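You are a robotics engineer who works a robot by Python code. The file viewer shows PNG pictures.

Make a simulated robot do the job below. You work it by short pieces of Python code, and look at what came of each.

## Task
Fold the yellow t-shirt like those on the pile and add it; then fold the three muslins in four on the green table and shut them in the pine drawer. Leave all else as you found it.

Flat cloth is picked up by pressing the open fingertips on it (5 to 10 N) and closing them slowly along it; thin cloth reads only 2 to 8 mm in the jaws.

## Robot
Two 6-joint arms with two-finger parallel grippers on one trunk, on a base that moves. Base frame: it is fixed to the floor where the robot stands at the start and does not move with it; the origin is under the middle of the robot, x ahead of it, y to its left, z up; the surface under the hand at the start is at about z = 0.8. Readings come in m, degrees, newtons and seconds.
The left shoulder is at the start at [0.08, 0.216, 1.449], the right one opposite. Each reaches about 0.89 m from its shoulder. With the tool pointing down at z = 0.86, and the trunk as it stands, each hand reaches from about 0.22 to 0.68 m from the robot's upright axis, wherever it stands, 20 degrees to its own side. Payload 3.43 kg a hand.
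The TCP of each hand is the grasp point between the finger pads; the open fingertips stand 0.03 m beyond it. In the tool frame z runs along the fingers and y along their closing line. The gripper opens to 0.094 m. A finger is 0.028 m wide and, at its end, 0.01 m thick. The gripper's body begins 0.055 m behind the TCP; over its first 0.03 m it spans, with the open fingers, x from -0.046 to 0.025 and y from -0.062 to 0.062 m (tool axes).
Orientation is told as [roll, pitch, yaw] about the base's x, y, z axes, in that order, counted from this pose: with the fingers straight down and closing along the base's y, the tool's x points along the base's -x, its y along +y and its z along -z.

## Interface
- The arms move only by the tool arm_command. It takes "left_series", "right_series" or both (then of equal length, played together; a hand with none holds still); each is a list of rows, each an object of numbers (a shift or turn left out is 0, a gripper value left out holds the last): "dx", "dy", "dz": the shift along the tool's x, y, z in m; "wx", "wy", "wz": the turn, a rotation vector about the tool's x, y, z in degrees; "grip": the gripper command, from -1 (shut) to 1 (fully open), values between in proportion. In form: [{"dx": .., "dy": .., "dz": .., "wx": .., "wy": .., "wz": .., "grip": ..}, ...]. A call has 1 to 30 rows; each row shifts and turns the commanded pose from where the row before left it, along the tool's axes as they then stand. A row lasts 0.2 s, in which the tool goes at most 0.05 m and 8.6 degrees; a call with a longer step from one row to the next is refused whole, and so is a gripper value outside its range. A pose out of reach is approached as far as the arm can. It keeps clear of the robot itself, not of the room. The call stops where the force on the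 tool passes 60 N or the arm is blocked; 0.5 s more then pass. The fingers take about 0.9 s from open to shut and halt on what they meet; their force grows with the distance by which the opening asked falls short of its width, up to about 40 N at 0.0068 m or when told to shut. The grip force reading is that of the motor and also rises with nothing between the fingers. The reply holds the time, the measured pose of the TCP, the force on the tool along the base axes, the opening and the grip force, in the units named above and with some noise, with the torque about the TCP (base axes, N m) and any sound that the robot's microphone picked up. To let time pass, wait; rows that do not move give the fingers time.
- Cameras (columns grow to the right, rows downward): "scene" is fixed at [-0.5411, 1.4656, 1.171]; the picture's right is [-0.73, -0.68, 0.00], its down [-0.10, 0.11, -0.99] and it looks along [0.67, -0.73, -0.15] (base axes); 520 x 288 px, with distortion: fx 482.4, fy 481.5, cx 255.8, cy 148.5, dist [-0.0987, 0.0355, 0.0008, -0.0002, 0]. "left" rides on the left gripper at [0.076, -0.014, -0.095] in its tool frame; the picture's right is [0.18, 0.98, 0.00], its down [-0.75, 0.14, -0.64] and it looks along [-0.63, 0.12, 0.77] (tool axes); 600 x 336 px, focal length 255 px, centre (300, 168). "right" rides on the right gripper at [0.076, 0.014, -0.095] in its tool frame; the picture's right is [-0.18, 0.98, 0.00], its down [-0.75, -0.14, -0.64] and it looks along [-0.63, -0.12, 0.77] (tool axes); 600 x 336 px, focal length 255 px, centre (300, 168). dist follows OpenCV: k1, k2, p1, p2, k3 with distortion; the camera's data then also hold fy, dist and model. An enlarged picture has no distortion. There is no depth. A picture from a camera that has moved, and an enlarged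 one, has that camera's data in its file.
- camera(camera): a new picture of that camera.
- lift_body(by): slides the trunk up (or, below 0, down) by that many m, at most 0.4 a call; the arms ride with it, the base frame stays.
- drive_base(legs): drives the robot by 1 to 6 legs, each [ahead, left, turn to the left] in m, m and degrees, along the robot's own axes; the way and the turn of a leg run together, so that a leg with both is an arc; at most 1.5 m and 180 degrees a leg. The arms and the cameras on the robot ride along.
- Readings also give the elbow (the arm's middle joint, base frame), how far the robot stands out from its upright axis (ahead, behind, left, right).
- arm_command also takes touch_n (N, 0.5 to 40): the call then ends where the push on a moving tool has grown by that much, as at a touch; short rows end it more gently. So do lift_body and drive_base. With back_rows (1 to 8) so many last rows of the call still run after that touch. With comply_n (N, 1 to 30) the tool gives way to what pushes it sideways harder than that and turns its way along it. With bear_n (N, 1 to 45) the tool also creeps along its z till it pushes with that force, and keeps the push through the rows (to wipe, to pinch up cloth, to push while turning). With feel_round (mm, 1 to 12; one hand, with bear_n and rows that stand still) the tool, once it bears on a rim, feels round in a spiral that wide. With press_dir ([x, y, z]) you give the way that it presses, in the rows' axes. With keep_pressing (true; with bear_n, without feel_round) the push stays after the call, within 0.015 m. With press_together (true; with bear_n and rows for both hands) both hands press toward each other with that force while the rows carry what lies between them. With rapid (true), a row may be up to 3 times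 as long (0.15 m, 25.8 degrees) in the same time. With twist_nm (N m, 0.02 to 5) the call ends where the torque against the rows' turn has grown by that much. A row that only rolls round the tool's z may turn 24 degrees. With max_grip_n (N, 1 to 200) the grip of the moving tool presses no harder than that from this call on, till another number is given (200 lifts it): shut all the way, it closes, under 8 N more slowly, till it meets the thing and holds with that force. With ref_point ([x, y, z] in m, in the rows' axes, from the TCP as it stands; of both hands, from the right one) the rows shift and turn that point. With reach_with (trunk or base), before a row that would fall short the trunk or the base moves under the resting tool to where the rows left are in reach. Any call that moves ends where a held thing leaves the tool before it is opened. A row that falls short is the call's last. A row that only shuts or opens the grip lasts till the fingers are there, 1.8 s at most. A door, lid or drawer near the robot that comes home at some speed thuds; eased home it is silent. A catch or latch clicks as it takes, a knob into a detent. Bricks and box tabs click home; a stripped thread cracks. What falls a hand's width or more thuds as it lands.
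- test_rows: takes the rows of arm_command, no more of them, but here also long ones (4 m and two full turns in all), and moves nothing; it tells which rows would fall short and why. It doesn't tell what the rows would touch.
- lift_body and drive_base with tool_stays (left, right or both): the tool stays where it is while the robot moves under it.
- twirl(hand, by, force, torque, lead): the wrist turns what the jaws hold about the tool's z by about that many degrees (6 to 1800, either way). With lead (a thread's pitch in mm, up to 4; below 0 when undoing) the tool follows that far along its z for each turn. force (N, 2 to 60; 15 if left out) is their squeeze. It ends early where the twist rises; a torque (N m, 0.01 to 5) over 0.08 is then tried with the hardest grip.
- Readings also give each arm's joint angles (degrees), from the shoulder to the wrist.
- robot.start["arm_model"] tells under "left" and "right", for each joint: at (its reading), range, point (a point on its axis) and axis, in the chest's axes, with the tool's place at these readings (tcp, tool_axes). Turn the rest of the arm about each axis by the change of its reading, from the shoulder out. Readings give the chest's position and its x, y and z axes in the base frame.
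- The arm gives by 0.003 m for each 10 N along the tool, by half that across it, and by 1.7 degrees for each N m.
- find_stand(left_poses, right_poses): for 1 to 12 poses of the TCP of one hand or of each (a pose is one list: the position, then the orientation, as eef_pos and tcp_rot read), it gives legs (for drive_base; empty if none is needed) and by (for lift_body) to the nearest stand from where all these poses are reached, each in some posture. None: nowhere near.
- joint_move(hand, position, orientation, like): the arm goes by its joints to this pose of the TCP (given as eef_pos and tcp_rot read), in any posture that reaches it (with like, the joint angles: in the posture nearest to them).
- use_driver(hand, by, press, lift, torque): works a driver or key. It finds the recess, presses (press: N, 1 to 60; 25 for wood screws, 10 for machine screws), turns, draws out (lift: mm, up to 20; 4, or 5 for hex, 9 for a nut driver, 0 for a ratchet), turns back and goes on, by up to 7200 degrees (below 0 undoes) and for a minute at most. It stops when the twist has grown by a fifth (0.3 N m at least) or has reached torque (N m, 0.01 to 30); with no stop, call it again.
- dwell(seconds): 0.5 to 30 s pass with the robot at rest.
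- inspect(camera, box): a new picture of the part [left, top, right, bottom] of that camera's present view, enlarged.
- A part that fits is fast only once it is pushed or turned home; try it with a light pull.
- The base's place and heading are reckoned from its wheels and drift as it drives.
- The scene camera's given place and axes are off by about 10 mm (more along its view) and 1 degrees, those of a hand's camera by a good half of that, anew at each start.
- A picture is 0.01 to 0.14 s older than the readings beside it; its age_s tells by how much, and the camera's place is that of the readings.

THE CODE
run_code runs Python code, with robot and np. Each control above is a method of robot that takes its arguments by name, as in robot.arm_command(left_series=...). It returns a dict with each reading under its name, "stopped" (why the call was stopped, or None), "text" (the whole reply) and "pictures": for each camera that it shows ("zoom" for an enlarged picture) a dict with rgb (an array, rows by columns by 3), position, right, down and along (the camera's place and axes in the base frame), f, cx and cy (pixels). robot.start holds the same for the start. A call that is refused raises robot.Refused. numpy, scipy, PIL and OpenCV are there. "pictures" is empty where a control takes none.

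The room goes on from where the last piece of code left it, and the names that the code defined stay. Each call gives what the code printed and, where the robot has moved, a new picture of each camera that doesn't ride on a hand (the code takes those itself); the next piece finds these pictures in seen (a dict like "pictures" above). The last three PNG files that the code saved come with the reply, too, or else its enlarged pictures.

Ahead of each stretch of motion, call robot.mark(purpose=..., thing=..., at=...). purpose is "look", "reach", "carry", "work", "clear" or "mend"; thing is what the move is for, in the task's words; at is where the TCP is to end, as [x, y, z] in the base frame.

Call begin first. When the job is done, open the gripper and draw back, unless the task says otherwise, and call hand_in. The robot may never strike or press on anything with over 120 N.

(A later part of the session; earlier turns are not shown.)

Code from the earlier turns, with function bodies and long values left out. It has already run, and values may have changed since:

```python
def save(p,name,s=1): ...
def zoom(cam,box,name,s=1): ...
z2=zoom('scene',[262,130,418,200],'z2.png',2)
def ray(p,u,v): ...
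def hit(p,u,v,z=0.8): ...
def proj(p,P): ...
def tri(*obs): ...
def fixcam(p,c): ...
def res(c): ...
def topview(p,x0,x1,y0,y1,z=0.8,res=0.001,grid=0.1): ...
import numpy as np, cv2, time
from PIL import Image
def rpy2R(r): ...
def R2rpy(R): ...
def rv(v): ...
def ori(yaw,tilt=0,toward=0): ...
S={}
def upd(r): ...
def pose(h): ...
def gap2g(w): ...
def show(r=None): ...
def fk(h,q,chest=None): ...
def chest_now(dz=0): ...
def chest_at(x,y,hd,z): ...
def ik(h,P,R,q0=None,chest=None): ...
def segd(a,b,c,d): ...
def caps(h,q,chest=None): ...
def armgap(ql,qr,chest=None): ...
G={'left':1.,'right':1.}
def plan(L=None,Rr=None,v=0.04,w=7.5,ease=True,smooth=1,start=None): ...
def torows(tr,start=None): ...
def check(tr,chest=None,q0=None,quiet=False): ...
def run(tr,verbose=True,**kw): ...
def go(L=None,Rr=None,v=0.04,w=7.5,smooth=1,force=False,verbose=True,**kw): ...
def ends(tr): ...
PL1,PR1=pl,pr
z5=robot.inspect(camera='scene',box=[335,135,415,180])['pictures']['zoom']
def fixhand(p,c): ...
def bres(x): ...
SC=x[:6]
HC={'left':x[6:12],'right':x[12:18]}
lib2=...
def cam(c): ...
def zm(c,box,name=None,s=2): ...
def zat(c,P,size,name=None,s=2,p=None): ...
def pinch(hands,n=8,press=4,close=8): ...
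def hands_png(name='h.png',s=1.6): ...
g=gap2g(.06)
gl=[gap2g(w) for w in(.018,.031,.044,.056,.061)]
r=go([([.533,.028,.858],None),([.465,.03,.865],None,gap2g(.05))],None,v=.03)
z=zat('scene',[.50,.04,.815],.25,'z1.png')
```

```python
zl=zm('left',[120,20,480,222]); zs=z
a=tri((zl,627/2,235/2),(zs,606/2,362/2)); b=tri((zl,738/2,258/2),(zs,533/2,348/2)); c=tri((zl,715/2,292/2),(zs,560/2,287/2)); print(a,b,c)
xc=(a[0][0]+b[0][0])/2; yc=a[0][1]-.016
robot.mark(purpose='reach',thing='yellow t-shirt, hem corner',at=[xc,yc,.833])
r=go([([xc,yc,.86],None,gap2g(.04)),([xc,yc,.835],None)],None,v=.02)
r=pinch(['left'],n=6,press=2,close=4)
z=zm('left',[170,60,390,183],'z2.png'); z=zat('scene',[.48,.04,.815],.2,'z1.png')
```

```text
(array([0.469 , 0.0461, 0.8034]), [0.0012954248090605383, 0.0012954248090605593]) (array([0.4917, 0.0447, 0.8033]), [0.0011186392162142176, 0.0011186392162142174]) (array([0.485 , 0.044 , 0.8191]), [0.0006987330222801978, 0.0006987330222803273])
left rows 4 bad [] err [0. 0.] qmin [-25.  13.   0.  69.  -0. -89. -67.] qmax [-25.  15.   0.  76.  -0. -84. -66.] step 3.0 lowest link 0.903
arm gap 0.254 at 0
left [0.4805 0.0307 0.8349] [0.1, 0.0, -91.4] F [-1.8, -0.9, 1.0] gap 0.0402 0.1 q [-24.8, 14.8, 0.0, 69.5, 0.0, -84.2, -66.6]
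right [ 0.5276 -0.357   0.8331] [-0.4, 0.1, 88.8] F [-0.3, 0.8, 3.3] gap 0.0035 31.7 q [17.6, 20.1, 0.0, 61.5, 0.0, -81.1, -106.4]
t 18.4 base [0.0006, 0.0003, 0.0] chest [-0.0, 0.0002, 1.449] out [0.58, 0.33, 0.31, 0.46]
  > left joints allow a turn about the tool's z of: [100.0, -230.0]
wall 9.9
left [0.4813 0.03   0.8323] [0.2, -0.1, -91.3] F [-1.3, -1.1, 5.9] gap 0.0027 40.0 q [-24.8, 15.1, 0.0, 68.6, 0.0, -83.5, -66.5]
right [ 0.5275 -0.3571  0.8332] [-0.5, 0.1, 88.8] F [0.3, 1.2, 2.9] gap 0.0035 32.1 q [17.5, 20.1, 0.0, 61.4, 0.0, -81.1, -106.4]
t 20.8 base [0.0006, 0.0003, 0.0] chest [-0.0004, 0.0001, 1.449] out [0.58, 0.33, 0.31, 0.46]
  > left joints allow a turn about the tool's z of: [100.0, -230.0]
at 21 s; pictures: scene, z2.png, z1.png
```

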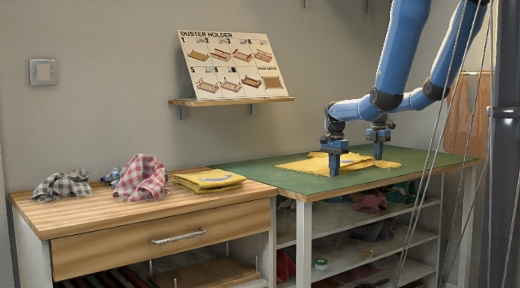

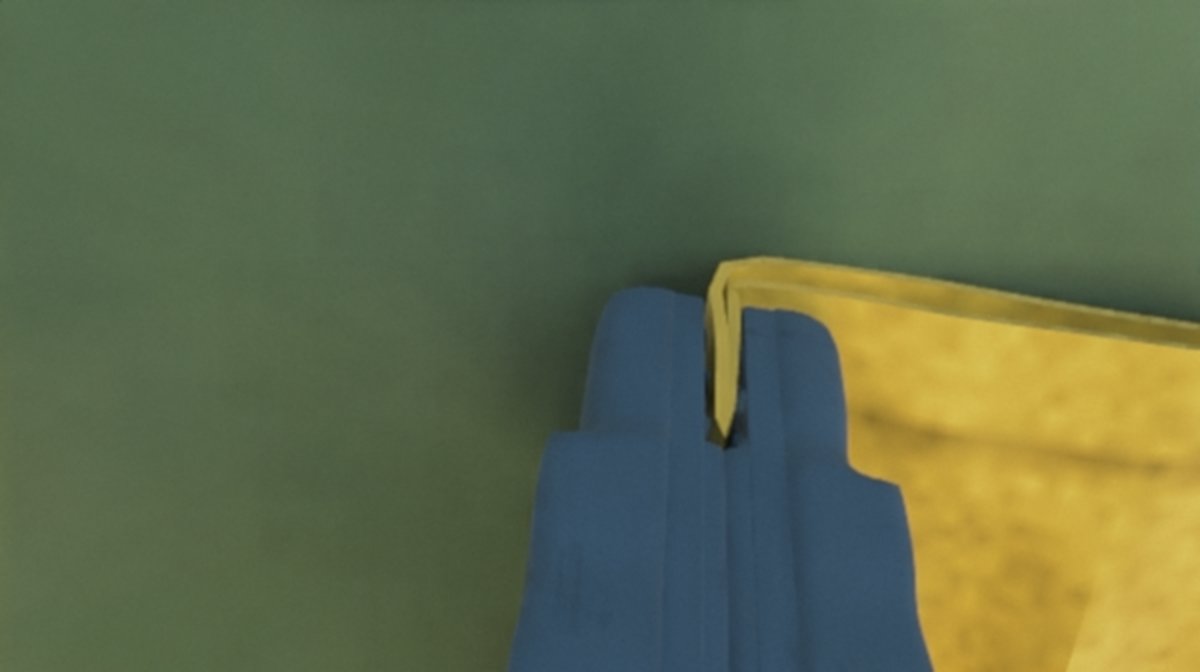

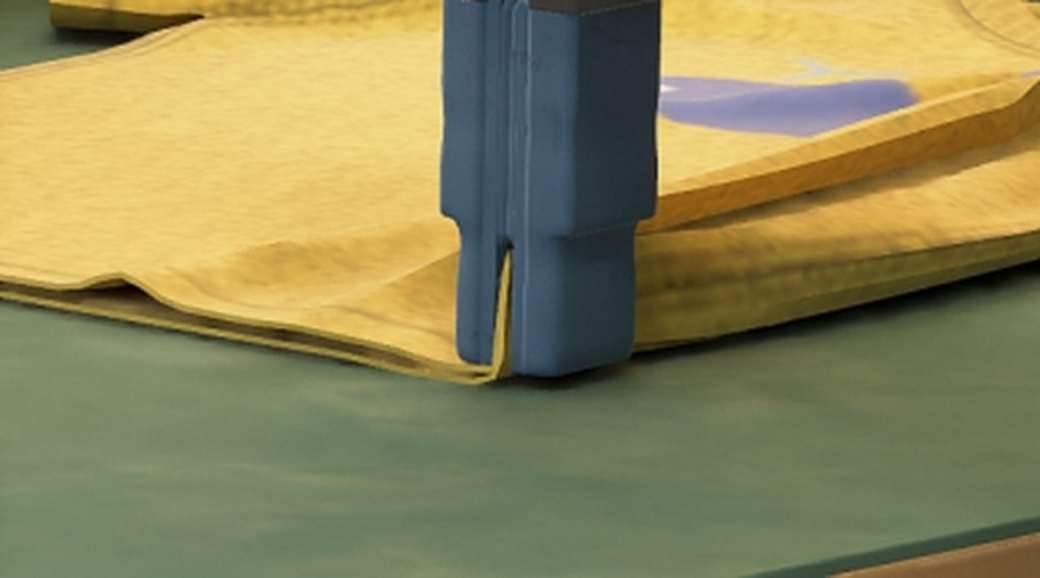

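```python
TH=-8.7; RT=rv([0,0,TH])
def W(X,Y,z=0.): return RT@np.array([X,Y,z],float)
def toT(P): return RT.T@np.array(P,float)
def tip(T,R,g=None): return (np.array(T,float)-0.03*R[:,2],R,g)
def tipof(h): p,R=pose(h); return p+0.03*R[:,2]
ZT=.7985
Z2=fixcam(z2,SC);Z5=fixcam(z5,SC)
print('front',[toT(hit(Z2,u/2,v/2,ZT)) for u,v in((295,488),(1039,334),(0,402))],toT(hit(Z5,570/2,575/2,ZT)))
PRc=fixhand(PR1,HC['right']);PLc=fixhand(PL1,HC['left'])
print([toT(hit(PRc,u/2,v/2,ZT)) for u,v in((1120,2),(952,330),(2,190),(250,485))],[toT(hit(PLc,u/2,v/2,ZT)) for u,v in((238,2),(262,335),(1198,265),(950,465))])
print('pile',toT([.684,.454,0]))
for xr in(.39,.42,.45):
  for t in(30,40,50):
    a=tip([xr,.19,1.18],ori(-90,t));b=tip([xr,-.19,1.14],ori(90,t))
    print(xr,t,[np.round(np.r_[ik(h,w[0],w[1])]) if 0 else (ik(h,w[0],w[1])[0].round().tolist(),round(ik(h,w[0],w[1])[1],1)) for h,w in(('left',a),('right',b))])
for dz in(-.1,-.15,-.2):
  for xr,t in((.66,-10),(.68,-10),(.68,0),(.70,0),(.66,-20)):
    b=tip([xr,-.19,.803],ori(90,t));q=ik('right',b[0],b[1],chest=chest_now(dz)); print(dz,xr,t,q[0].round(),round(q[1],1))
```

```text
front [array([0.3225, 0.3738, 0.7985]), array([ 0.318 , -0.1984,  0.7985]), array([0.5567, 0.37  , 0.7985])] [0.321  0.0291 0.7985]
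[array([ 0.3264, -0.3565,  0.7985]), array([ 0.3248, -0.15  ,  0.7985]), array([ 0.9496, -0.2817,  0.7985]), array([0.9448, 0.0285, 0.7985])] [array([0.3272, 0.1152, 0.7985]), array([ 0.3234, -0.1124,  0.7985]), array([0.9408, 0.1653, 0.7985]), array([ 0.9479, -0.0748,  0.7985])]
pile [0.6075 0.5522 0.    ]
0.39 30 [([-12.0, -0.0, 0.0, 146.0, -13.0, -114.0, -85.0], np.float64(71.0)), ([-9.0, -4.0, 0.0, 146.0, -7.0, -114.0, -85.0], np.float64(46.1))]
0.39 40 [([-19.0, 0.0, 0.0, 146.0, -23.0, -114.0, -83.0], np.float64(67.4)), ([-14.0, -4.0, 0.0, 146.0, -14.0, -112.0, -83.0], np.float64(48.7))]
0.39 50 [([-34.0, -15.0, 0.0, 146.0, -42.0, -91.0, -65.0], np.float64(64.8)), ([-22.0, -30.0, 0.0, 146.0, -28.0, -64.0, -65.0], np.float64(49.2))]
0.42 30 [([-8.0, 2.0, 0.0, 146.0, -7.0, -114.0, -86.0], np.float64(49.4)), ([-7.0, -1.0, 0.0, 146.0, -5.0, -114.0, -86.0], np.float64(24.4))]
0.42 40 [([-11.0, 3.0, 0.0, 146.0, -11.0, -114.0, -86.0], np.float64(49.8)), ([-9.0, -4.0, 0.0, 146.0, -8.0, -109.0, -85.0], np.float64(31.6))]
0.42 50 [([-19.0, -4.0, 0.0, 146.0, -23.0, -101.0, -80.0], np.float64(56.4)), ([-14.0, -20.0, 0.0, 146.0, -15.0, -76.0, -78.0], np.float64(40.0))]
0.45 30 [([-6.0, 4.0, 0.0, 146.0, -4.0, -114.0, -87.0], np.float64(26.3)), ([-6.0, 1.0, 0.0, 146.0, -3.0, -114.0, -86.0], np.float64(4.4))]
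0.45 40 [([-8.0, 5.0, 0.0, 146.0, -6.0, -114.0, -87.0], np.float64(26.9)), ([-7.0, -3.0, 0.0, 146.0, -5.0, -105.0, -86.0], np.float64(11.7))]
0.45 50 [([-11.0, -2.0, 0.0, 146.0, -11.0, -100.0, -84.0], np.float64(39.2)), ([-9.0, -13.0, 0.0, 146.0, -8.0, -84.0, -83.0], np.float64(20.7))]
-0.1 0.66 -10 [ -2.  57.   0.  12.   0. -77. -88.] 5.7
-0.1 0.68 -10 [ -2.  58.   0.  12.   0. -75. -88.] 13.8
-0.1 0.68 0 [ -2.  49.   0.  29.   0. -78. -88.] 0.0
-0.1 0.7 0 [ -2.  57.   0.  12.   0. -68. -88.] 5.1
-0.1 0.66 -20 [ -2.  57.   0.  12.   1. -81. -88.] 22.7
-0.15 0.66 -10 [ -2.  53.   0.  30.   0. -93. -88.] 0.0
-0.15 0.68 -10 [ -2.  62.   0.  12.   0. -82. -88.] 4.4
-0.15 0.68 0 [ -2.  45.   0.  46.   0. -91. -88.] 0.0
-0.15 0.7 0 [ -2.  52.   0.  32.   0. -84. -88.] 0.0
-0.15 0.66 -20 [ -2.  61.   0.  13.   1. -89. -88.] 13.5
-0.2 0.66 -10 [  -2.   50.    0.   44.    0. -105.  -88.] 0.0
-0.2 0.68 -10 [ -2.  58.   0.  29.   0. -97. -88.] 0.0
-0.2 0.68 0 [  -2.   45.    0.   55.    0. -100.  -88.] 0.0
-0.2 0.7 0 [ -2.  50.   0.  45.   0. -95. -88.] 0.0
-0.2 0.66 -20 [ -2.  65.   0.  12.   1. -95. -88.] 6.1
at 21 s; pictures: none, as the robot has not moved
```

```python
robot.mark(purpose='work',thing='yellow t-shirt: lift it to turn it face down',at=[.46,.19,1.19])
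Lw=[tip([.495,.04,.88],ori(-91,5)),tip([.50,.12,1.03],ori(-90,20)),tip([.485,.19,1.17],ori(-90,35))]
Rw=[tip([.53,-.342,.86],ori(89,5)),tip([.51,-.26,1.0],ori(90,20)),tip([.475,-.19,1.14],ori(90,35))]
r=go(Lw,Rw,v=.03)
z=zat('scene',[.48,0,1.0],.9,'z1.png'); hands_png()
```

```text
left rows 15 bad [13, 14] err [3.1 1.9] qmin [ -25.    6.    0.   76.   -6. -114.  -87.] qmax [ -5.  14.   0. 144.  -1. -88. -67.] step 7.0 lowest link 0.929
right rows 15 bad [] err [0. 0.] qmin [  -6.    2.    0.   69.   -3. -111. -106.] qmax [ 17.  18.   0. 143.   3. -84. -87.] step 7.0 lowest link 0.922
arm gap 0.257 at 0
Traceback (most recent call last):
  File "code16", line 5, in <module>
    r=go(Lw,Rw,v=.03)
Exception: plan not reachable
at 21 s; pictures: none, as the robot has not moved
```

```python
Lw=[tip([.495,.04,.88],ori(-91,5)),tip([.505,.12,1.03],ori(-90,20)),tip([.497,.19,1.165],ori(-90,37))]
Rw=[tip([.53,-.342,.86],ori(89,5)),tip([.515,-.26,1.0],ori(90,20)),tip([.485,-.19,1.14],ori(90,35))]
r=go(Lw,Rw,v=.03)
z=zat('scene',[.48,0,1.0],.9,'z1.png'); hands_png()
```

```text
left rows 15 bad [] err [0. 0.] qmin [ -25.    6.    0.   76.   -6. -113.  -87.] qmax [ -5.  14.   0. 142.  -1. -88. -67.] step 7.0 lowest link 0.929
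right rows 15 bad [] err [0. 0.] qmin [  -5.    3.    0.   69.   -3. -111. -106.] qmax [ 17.  18.   0. 142.   3. -84. -87.] step 7.0 lowest link 0.922
arm gap 0.257 at 0
left [0.4796 0.1897 1.1869] [36.5, 0.1, -90.2] F [-0.8, -2.1, -1.6] gap 0.0027 39.9 q [-5.4, 8.1, 0.0, 141.9, -3.5, -113.6, -87.3]
right [ 0.4693 -0.1901  1.1641] [-34.8, -0.1, 89.9] F [-0.9, -0.3, -1.7] gap 0.0035 31.9 q [-5.4, 4.4, 0.0, 141.5, -3.3, -111.2, -86.7]
t 24.1 base [0.0006, 0.0003, 0.0] chest [0.0004, 0.0001, 1.449] out [0.51, 0.33, 0.3, 0.3]
  > left joints allow a turn about the tool's z of: [80.0, -260.0]
  > right joints allow a turn about the tool's z of: [250.0, -80.0]
wall 23.5
at 25 s; pictures: scene, z1.png, h.png
```

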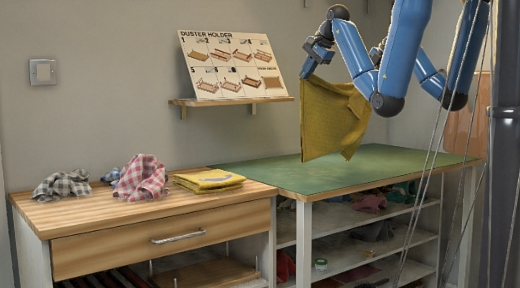

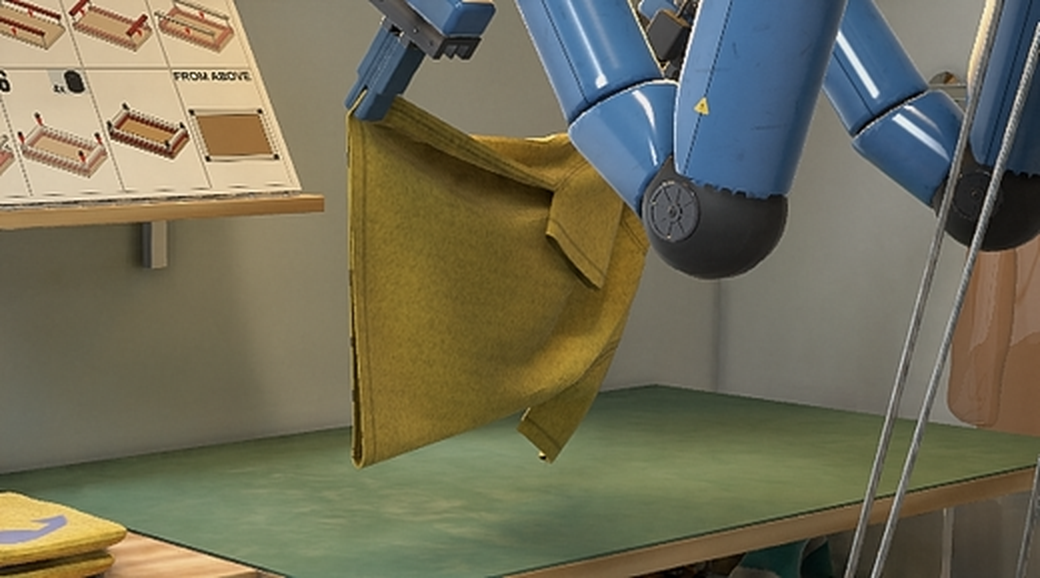

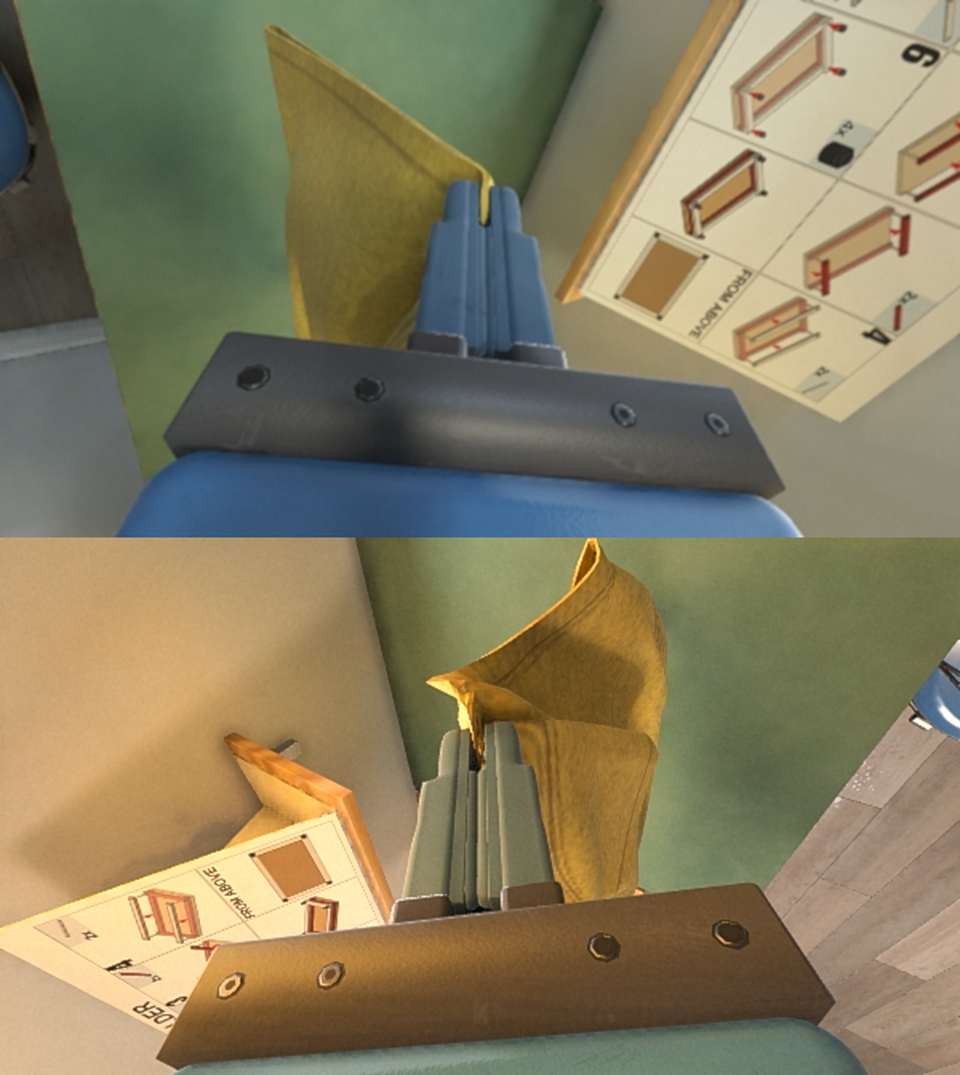

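```python
def base(): return np.array(S['robot x, y, heading'],float)
def baseT(): b=base(); return np.r_[toT([b[0],b[1],0])[:2],b[2]-TH]
def leg(frm,to):
    d=rv([0,0,-frm[2]])@np.r_[np.array(to[:2])-frm[:2],0]; a=to[2]-frm[2]; ar=np.radians(a)
    k=1 if abs(ar)<1e-4 else (ar/2)/np.sin(ar/2)
    d=rv([0,0,-a/2])@d*k; return [float(d[0]),float(d[1]),float(a)]
def drive(*goals,**kw):
    b=baseT(); legs=[]
    for g in goals: legs.append(leg(b,np.array(g,float))); b=np.array(g,float)
    r=upd(robot.drive_base(legs=legs,**kw)); show(r); print('baseT',baseT()); return r
def oriT(yaw,tilt=0,toward=0): return ori(yaw+TH,tilt,toward+TH)
def chestT(X,Y,hd=0,z=None): p=W(X,Y); return chest_at(p[0],p[1],hd+TH,S['chest position'][2] if z is None else z)
robot.mark(purpose='work',thing='yellow t-shirt: turn it face down',at=W(.28,.19,1.19).tolist())
r=drive([-.20,0,0])
print(toT(tipof('left')),toT(tipof('right')))
z=zat('scene',[.35,0,.95],.9,'z1.png'); hands_png()
```

```text
left [0.297  0.1462 1.1879] [37.1, 0.1, -98.6] F [-1.4, -0.9, -1.1] gap 0.0027 40.1 q [-5.4, 7.8, 0.0, 142.0, -3.5, -112.9, -87.2]
right [ 0.231  -0.228   1.1644] [-35.0, 0.0, 81.5] F [0.1, 0.2, -1.4] gap 0.0035 31.6 q [-5.2, 4.2, 0.0, 141.5, -3.2, -110.9, -86.8]
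t 27.5 base [-0.2035, 0.0303, -9.0] chest [-0.2056, 0.0295, 1.449] out [0.5, 0.38, 0.32, 0.32]
baseT [-0.2057 -0.0008 -0.3   ]
[0.2896 0.1895 1.164 ] [ 0.28   -0.1904  1.1398]
at 29 s; pictures: scene, z1.png, h.png
```

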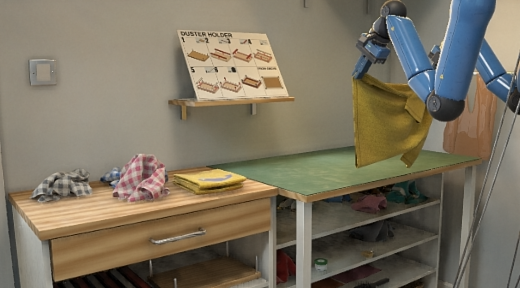

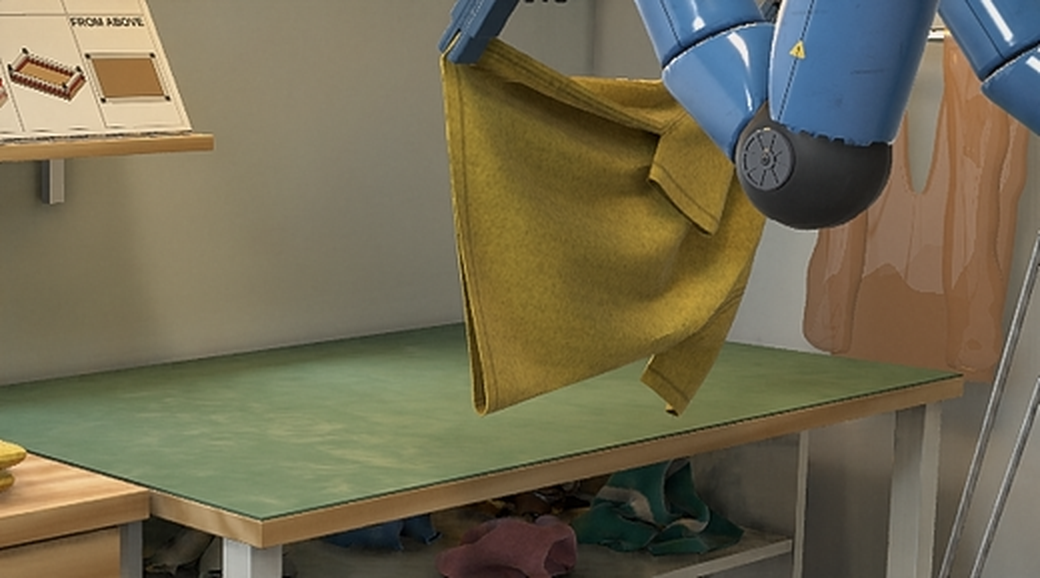

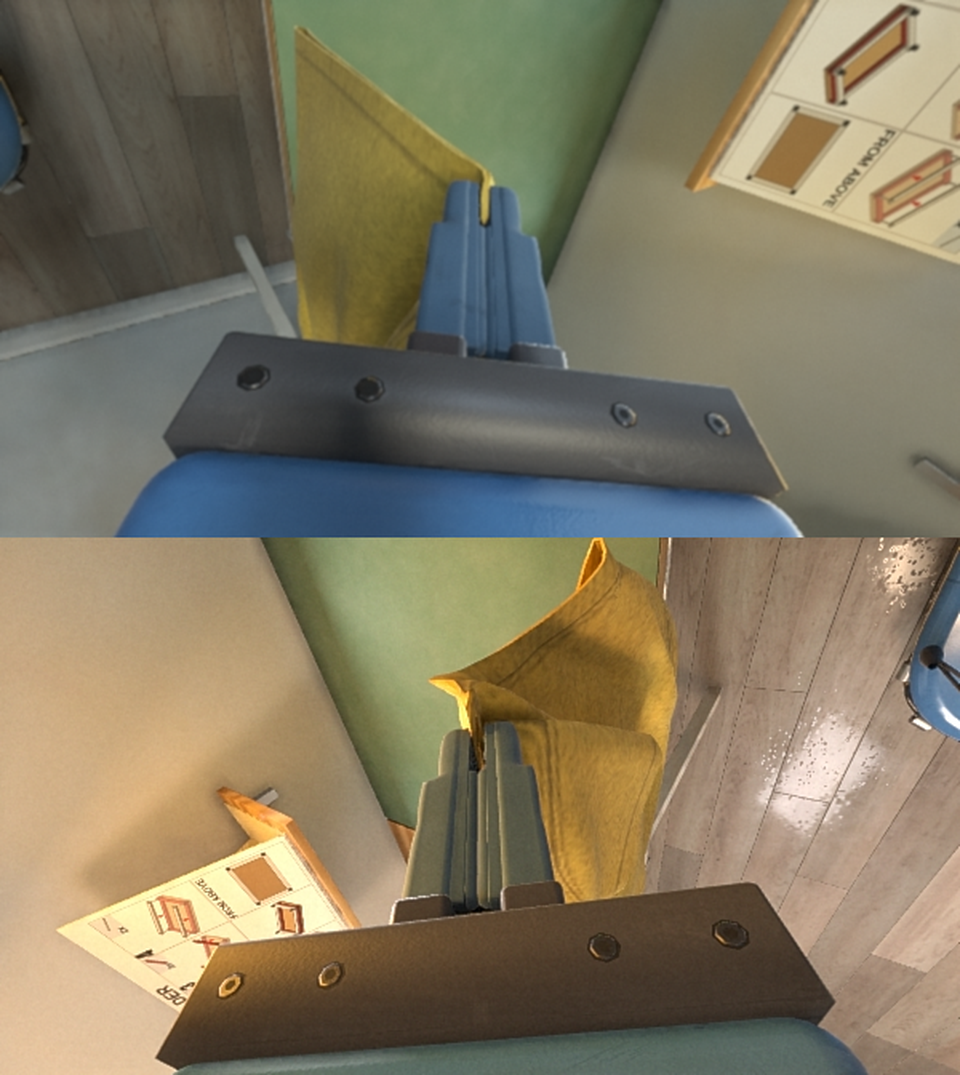

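```python
a,b=hands_png(); z=zat('scene',[.28,-.05,.88],.5,'z1.png'); zr=zm('right',[300,0,480,100],'z2.png'); 
```

```text
at 31 s; pictures: h.png, z1.png, z2.png
```

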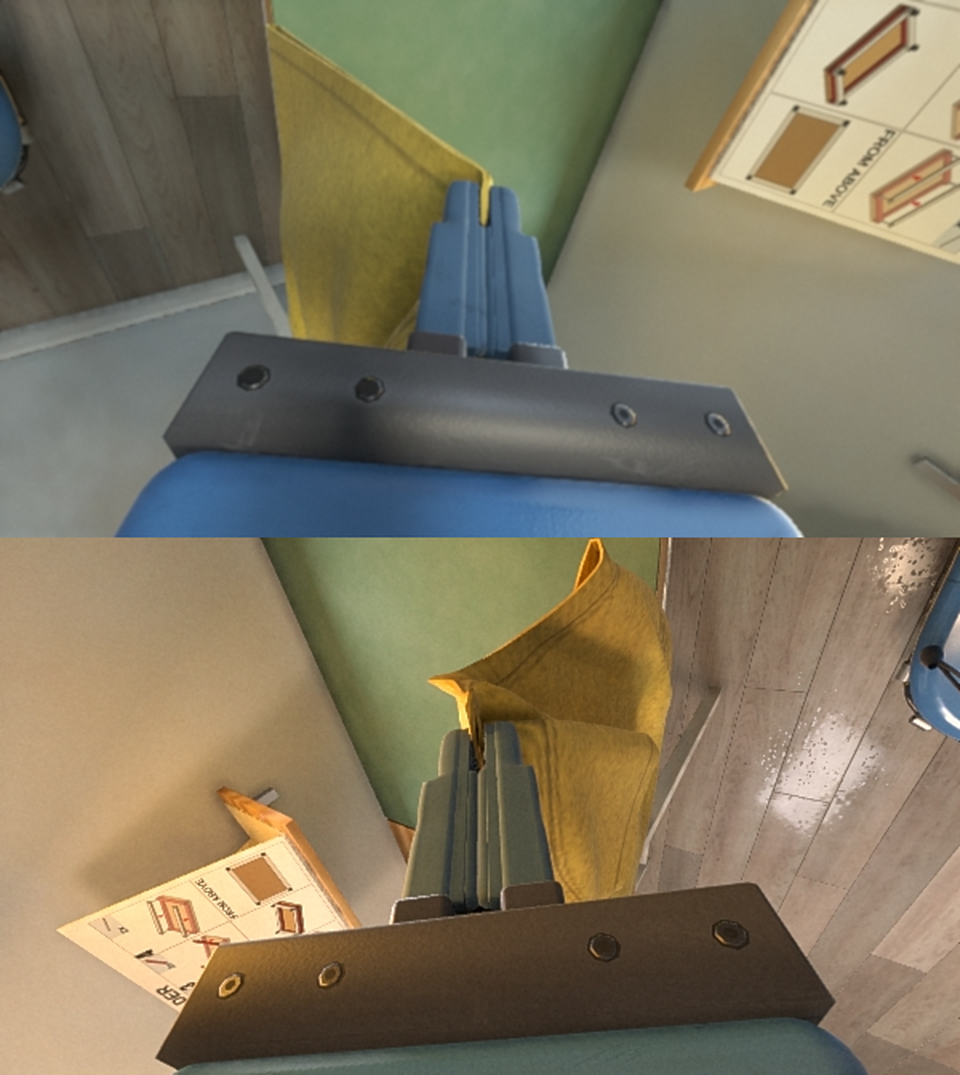

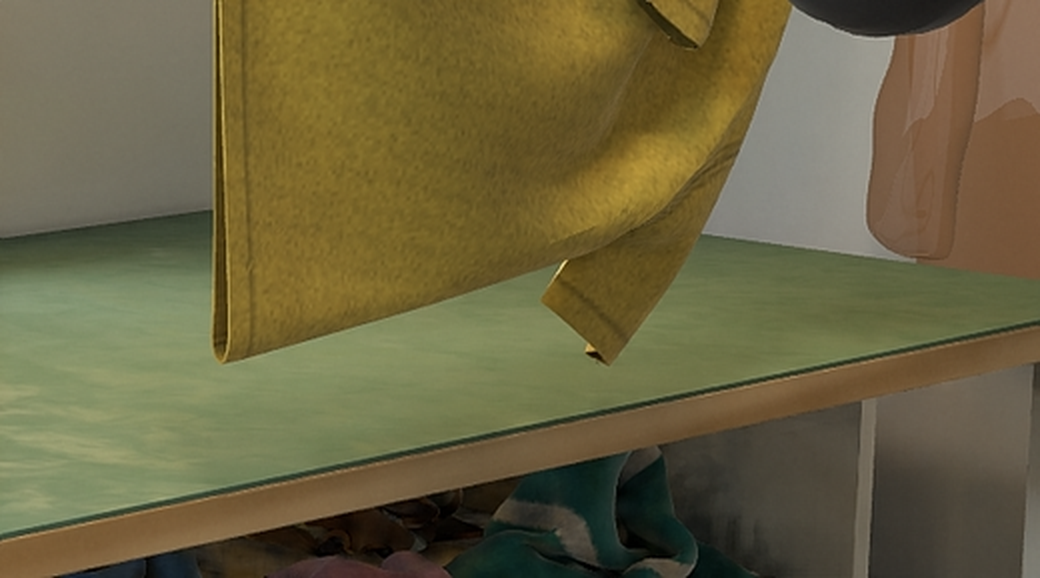

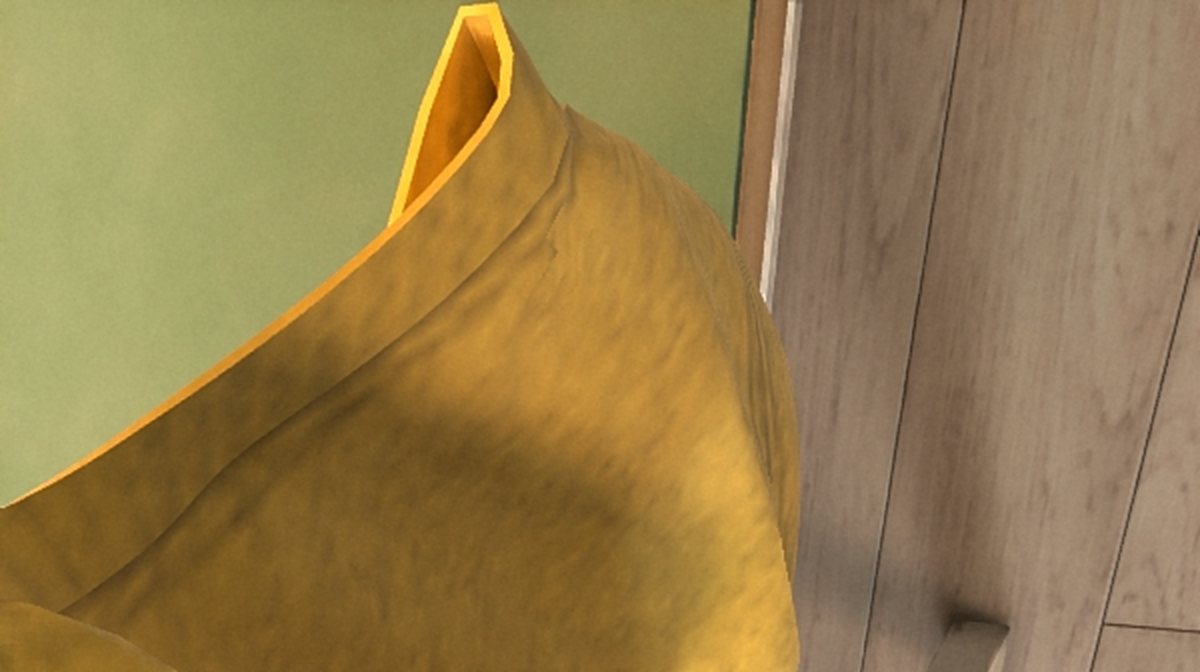

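```python
o,d=ray(z,608/2,364/2); print([toT(o+d*t).round(3) for t in(1.72,1.75,1.78,1.81)])
print('base front',[toT(hit(b,905/1.6,150/1.6,zz)) for zz in(.1,.2)],[toT(hit(a,30/1.6,140/1.6,zz)) for zz in(.1,.2)])
Lw=[tip(W(.268,.19,1.10),oriT(-90,32)),tip(W(.265,.19,1.03),oriT(-90,28)),tip(W(.35,.189,.93),oriT(-90,25)),tip(W(.45,.187,.86),oriT(-90,25))]
Rw=[tip(W(.25,-.19,1.075),oriT(90,30)),tip(W(.25,-.19,1.0),oriT(90,20)),tip(W(.31,-.19,.905),oriT(90,10)),tip(W(.385,-.19,.845),oriT(90,0))]
r=go(Lw,Rw,v=.025)
z=zat('scene',W(.35,0,.82),.7,'z1.png'); hands_png()
```

```text
[array([ 0.233, -0.01 ,  0.851]), array([ 0.25 , -0.034,  0.845]), array([ 0.267, -0.058,  0.84 ]), array([ 0.284, -0.082,  0.834])]
base front [array([0.0019, 0.2451, 0.1   ]), array([0.0195, 0.1995, 0.2   ])] [array([ 0.017 , -0.2256,  0.1   ]), array([ 0.0329, -0.1828,  0.2   ])]
left rows 17 bad [] err [0. 0.] qmin [  -5.   -5.    0.   66.   -3. -111.  -87.] qmax [ -3.  21.   0. 141.  -2. -62. -86.] step 8.0 lowest link 0.945
right rows 17 bad [] err [0. 0.] qmin [  -6.   -5.    0.   58.   -3. -108.  -87.] qmax [ -3.  27.   0. 141.   0. -85. -85.] step 9.0 lowest link 0.943
arm gap 0.279 at 16
left [0.4625 0.1184 0.8864] [25.0, 0.1, -98.5] F [-2.0, 0.0, -0.5] gap 0.0027 39.9 q [-3.6, 20.9, 0.0, 66.5, -1.8, -62.5, -86.0]
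right [ 0.3531 -0.2455  0.8739] [0.1, 0.2, 81.5] F [-1.1, 0.5, 0.5] gap 0.0035 31.3 q [-2.9, 27.1, 0.0, 58.0, -0.2, -85.1, -87.0]
t 35.3 base [-0.2032, 0.0303, -9.0] chest [-0.2028, 0.0295, 1.449] out [0.67, 0.38, 0.32, 0.32]
  > left joints allow a turn about the tool's z of: [80.0, -250.0]
  > right joints allow a turn about the tool's z of: [260.0, -80.0]
wall 39.2
at 36 s; pictures: scene, z1.png, h.png
```

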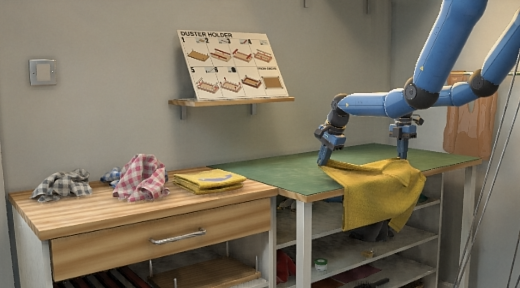

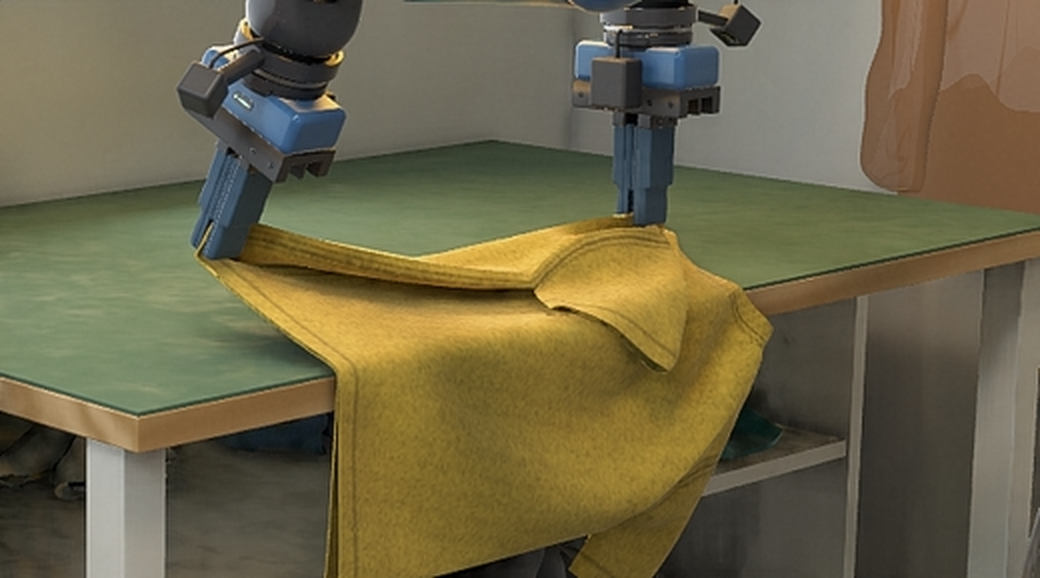

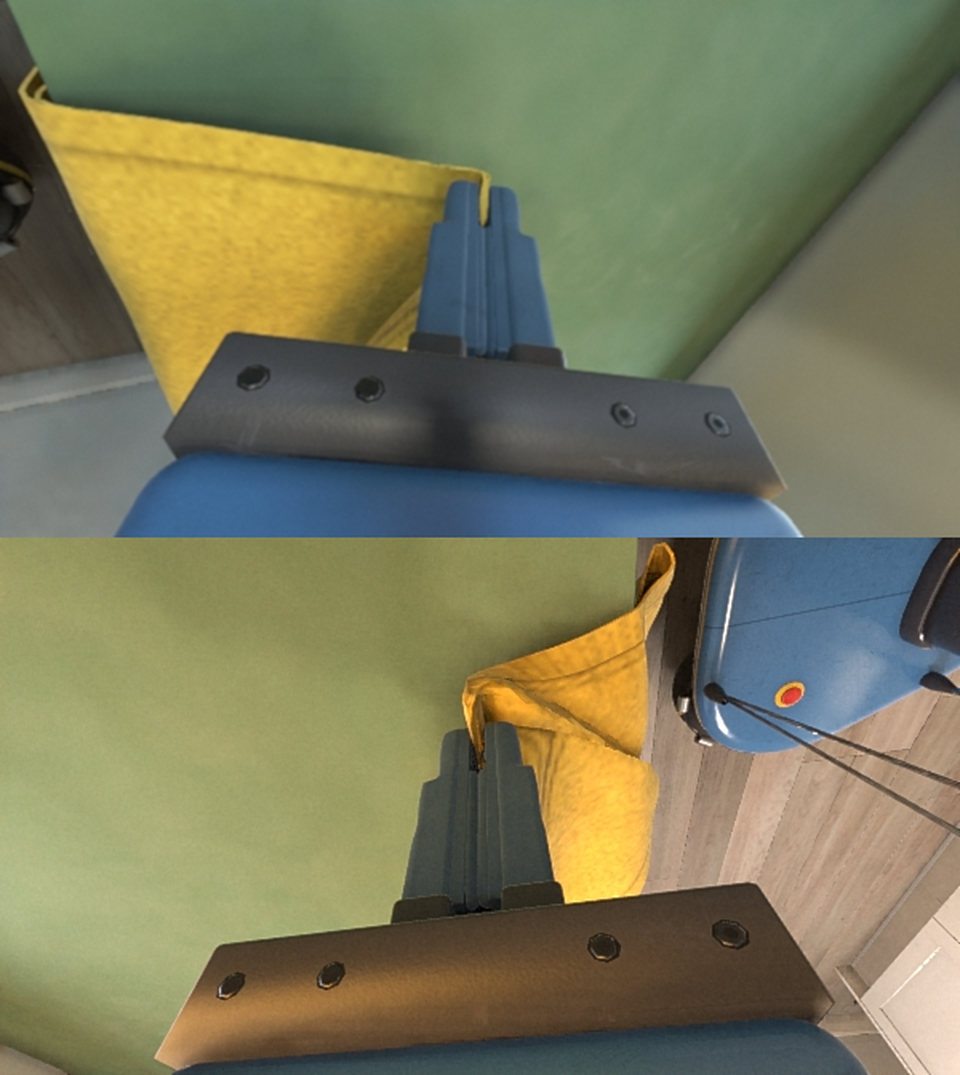

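```python
r=drive([.02,0,0])
print(toT(tipof('left')),toT(tipof('right')))
z=zat('scene',W(.5,0,.82),.7,'z1.png'); a,b=hands_png()
```

```text
left [0.6846 0.0924 0.8865] [25.0, 0.1, -98.0] F [-1.6, 0.0, -0.2] gap 0.0027 40.1 q [-3.6, 20.8, 0.0, 66.6, -1.8, -62.5, -86.0]
right [ 0.5783 -0.2724  0.8743] [0.0, 0.2, 81.9] F [-0.5, -0.2, -1.0] gap 0.0035 31.4 q [-2.9, 27.0, 0.0, 58.0, -0.2, -85.1, -87.0]
t 38.6 base [0.0219, 0.0005, -8.1] chest [0.0201, -0.0017, 1.449] out [0.67, 0.38, 0.32, 0.31]
baseT [0.0216 0.0038 0.6   ]
[0.6754 0.1951 0.8593] [ 0.6129 -0.1819  0.8443]
at 39 s; pictures: scene, z1.png, h.png
```

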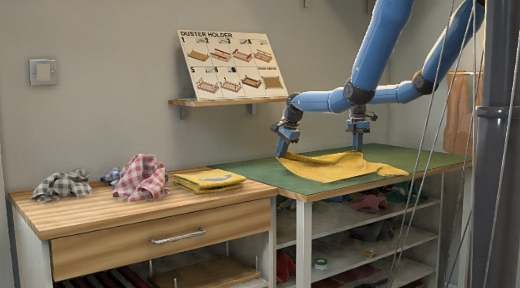

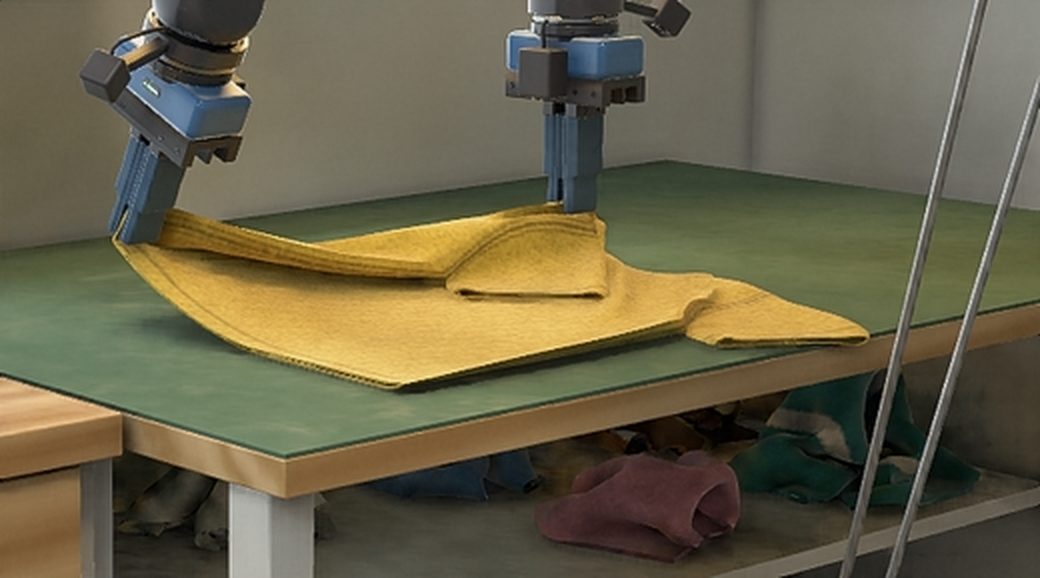

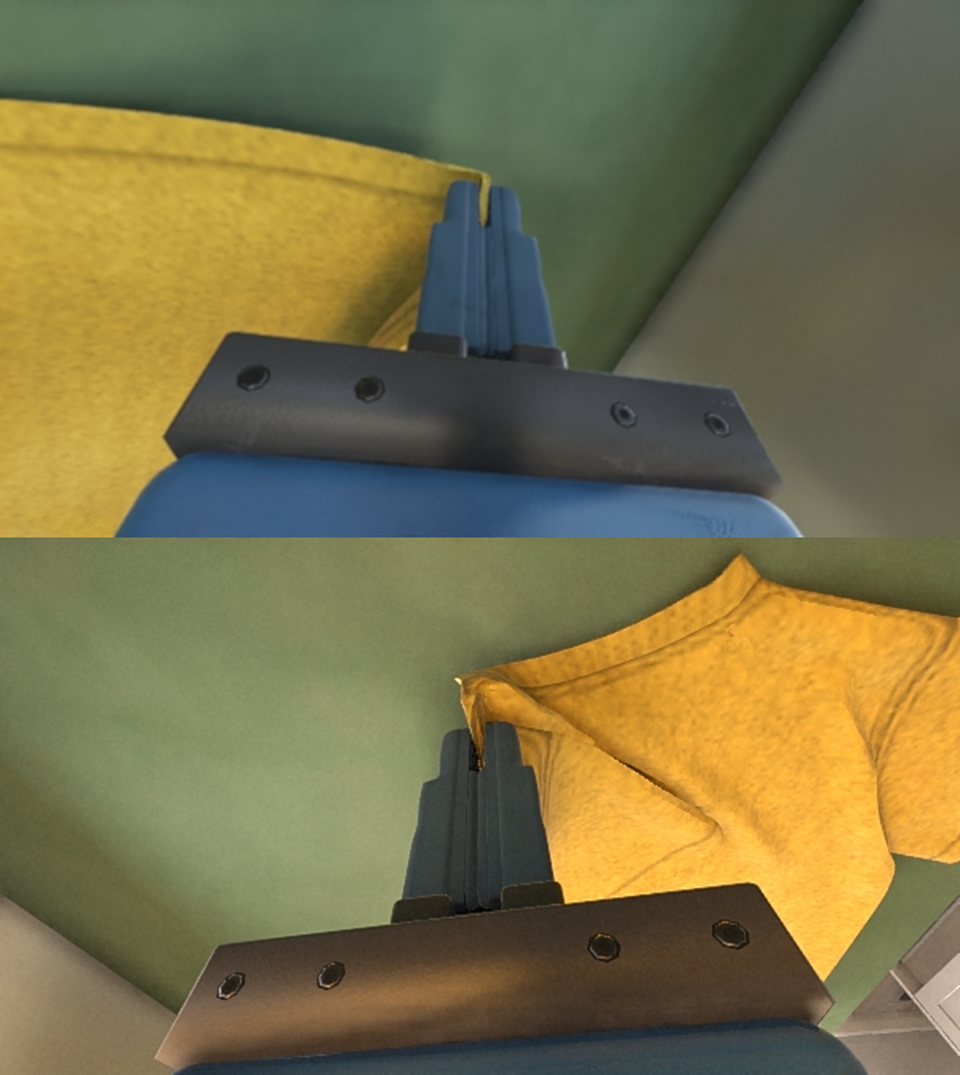

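```python
def camT(p):
    q=dict(p)
    for k in('position','right','down','along'): q[k]=RT.T@np.array(p[k])
    return q
def topT(p,X0,X1,Y0,Y1,z=.803,res=.001,grid=.05): return topview(camT(p),X0,X1,Y0,Y1,z,res,grid)
def hitT(p,u,v,z=.803,s=2): return toT(hit(p,u/s,v/s,z))
def triT(*obs,s=2): X,e=tri(*[(p,u/s,v/s) for p,u,v in obs]); return toT(X),np.round(e,4)
def mark_pts(p,pts,name,s=2):
    im=np.array(Image.fromarray(np.asarray(p['rgb']).astype(np.uint8)).resize((p['rgb'].shape[1]*s,p['rgb'].shape[0]*s),Image.LANCZOS))
    for u,v in proj(p,np.array(pts)): cv2.circle(im,(int(u*s),int(v*s)),4,(255,0,0),1)
    Image.fromarray(im).save(name)
mark_pts(z,[tipof('left'),tipof('right')],'z1.png')
Image.fromarray(np.hstack([topT(z,.2,.75,-.3,.3),topT(b,.2,.75,-.3,.3)])).save('t1.png')
for n,(u,v) in dict(hem2=(398,385),arm2=(684,330),slv2lo=(718,343),slv2hi=(868,340)).items(): print(n,hitT(z,u,v))
print('neck2',hitT(b,742,555-537.6,s=1.6),'arm2',hitT(b,892,853-537.6,s=1.6))
```

```text
hem2 [0.3947 0.2163 0.803 ]
arm2 [ 0.3922 -0.0447  0.803 ]
slv2lo [ 0.3514 -0.0286  0.803 ]
slv2hi [ 0.2963 -0.1098  0.803 ]
neck2 [ 0.5155 -0.2238  0.803 ] arm2 [ 0.3958 -0.0502  0.803 ]
at 39 s; pictures: z1.png, t1.png
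```

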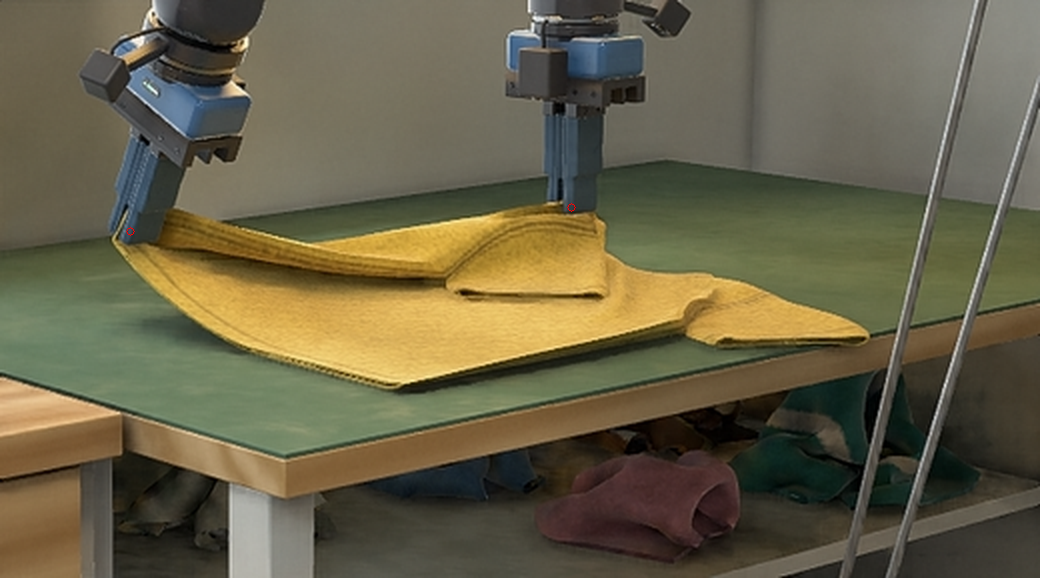

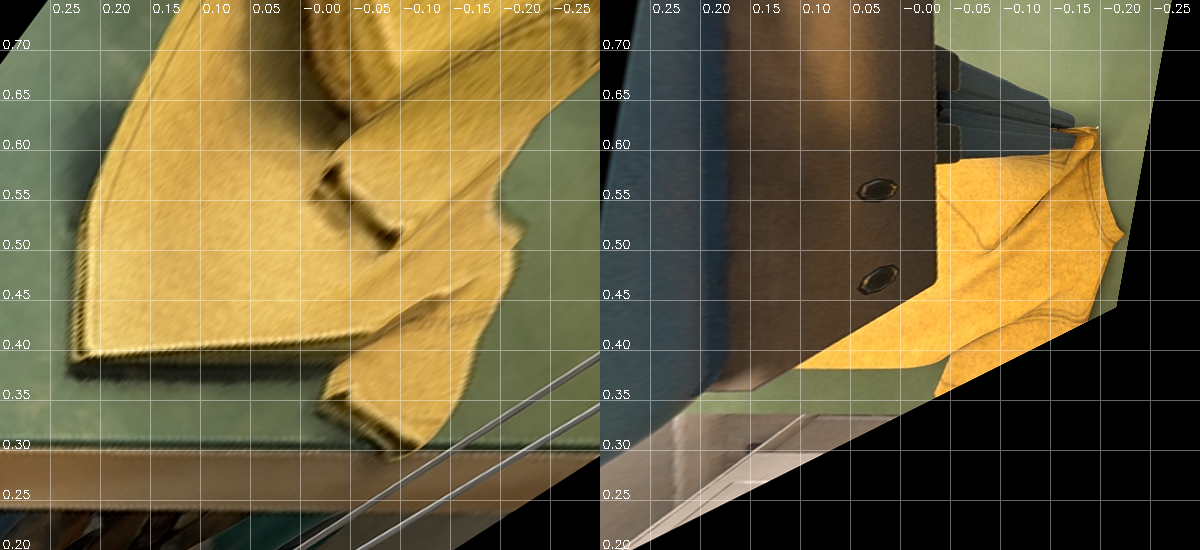

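```python
robot.mark(purpose='work',thing='yellow t-shirt: fold the first side in',at=W(.58,.198,.84).tolist())
Lw=[tip(W(.692,.197,.825),oriT(-90,25)),tip(W(.65,.199,.852),oriT(-90,28)),tip(W(.612,.199,.84),oriT(-90,32)),tip(W(.592,.199,.814),oriT(-90,35))]
Rw=[tip(W(.626,-.188,.82),oriT(90,2)),tip(W(.629,-.193,.812),None or oriT(90,2)),tip(W(.629,-.194,.81),oriT(90,2)),tip(W(.629,-.194,.808),oriT(90,2))]
r=go(Lw,Rw,v=.015)
z=zat('scene',W(.5,0,.82),.6,'z1.png'); a,b=hands_png()
```

```text
left rows 13 bad [] err [0. 0.] qmin [ -4.   2.   0.  56.  -2. -59. -87.] qmax [ -3.  24.   0.  80.  -1. -47. -86.] step 6.0 lowest link 0.887
right rows 13 bad [] err [0. 0.] qmin [ -3.  28.   0.  44.  -0. -82. -88.] qmax [ -1.  31.   0.  55.  -0. -73. -87.] step 3.0 lowest link 0.906
arm gap 0.28 at 0
left [0.5987 0.1098 0.8385] [35.0, -0.1, -98.7] F [-1.0, -1.5, 0.9] gap 0.0027 40.4 q [-3.7, 2.1, 0.0, 79.7, -2.3, -47.0, -85.9]
right [ 0.5925 -0.2865  0.8381] [-1.9, -0.1, 81.5] F [0.4, 1.0, 3.7] gap 0.0035 32.1 q [-1.4, 31.5, 0.0, 43.8, 0.1, -73.4, -88.1]
t 42.0 base [0.0221, 0.0005, -8.1] chest [0.0213, -0.0012, 1.449] out [0.65, 0.38, 0.32, 0.31]
  > left joints allow a turn about the tool's z of: [80.0, -250.0]
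  > right joints allow a turn about the tool's z of: [260.0, -80.0]
wall 26.2
at 42 s; pictures: scene, z1.png, h.png
```

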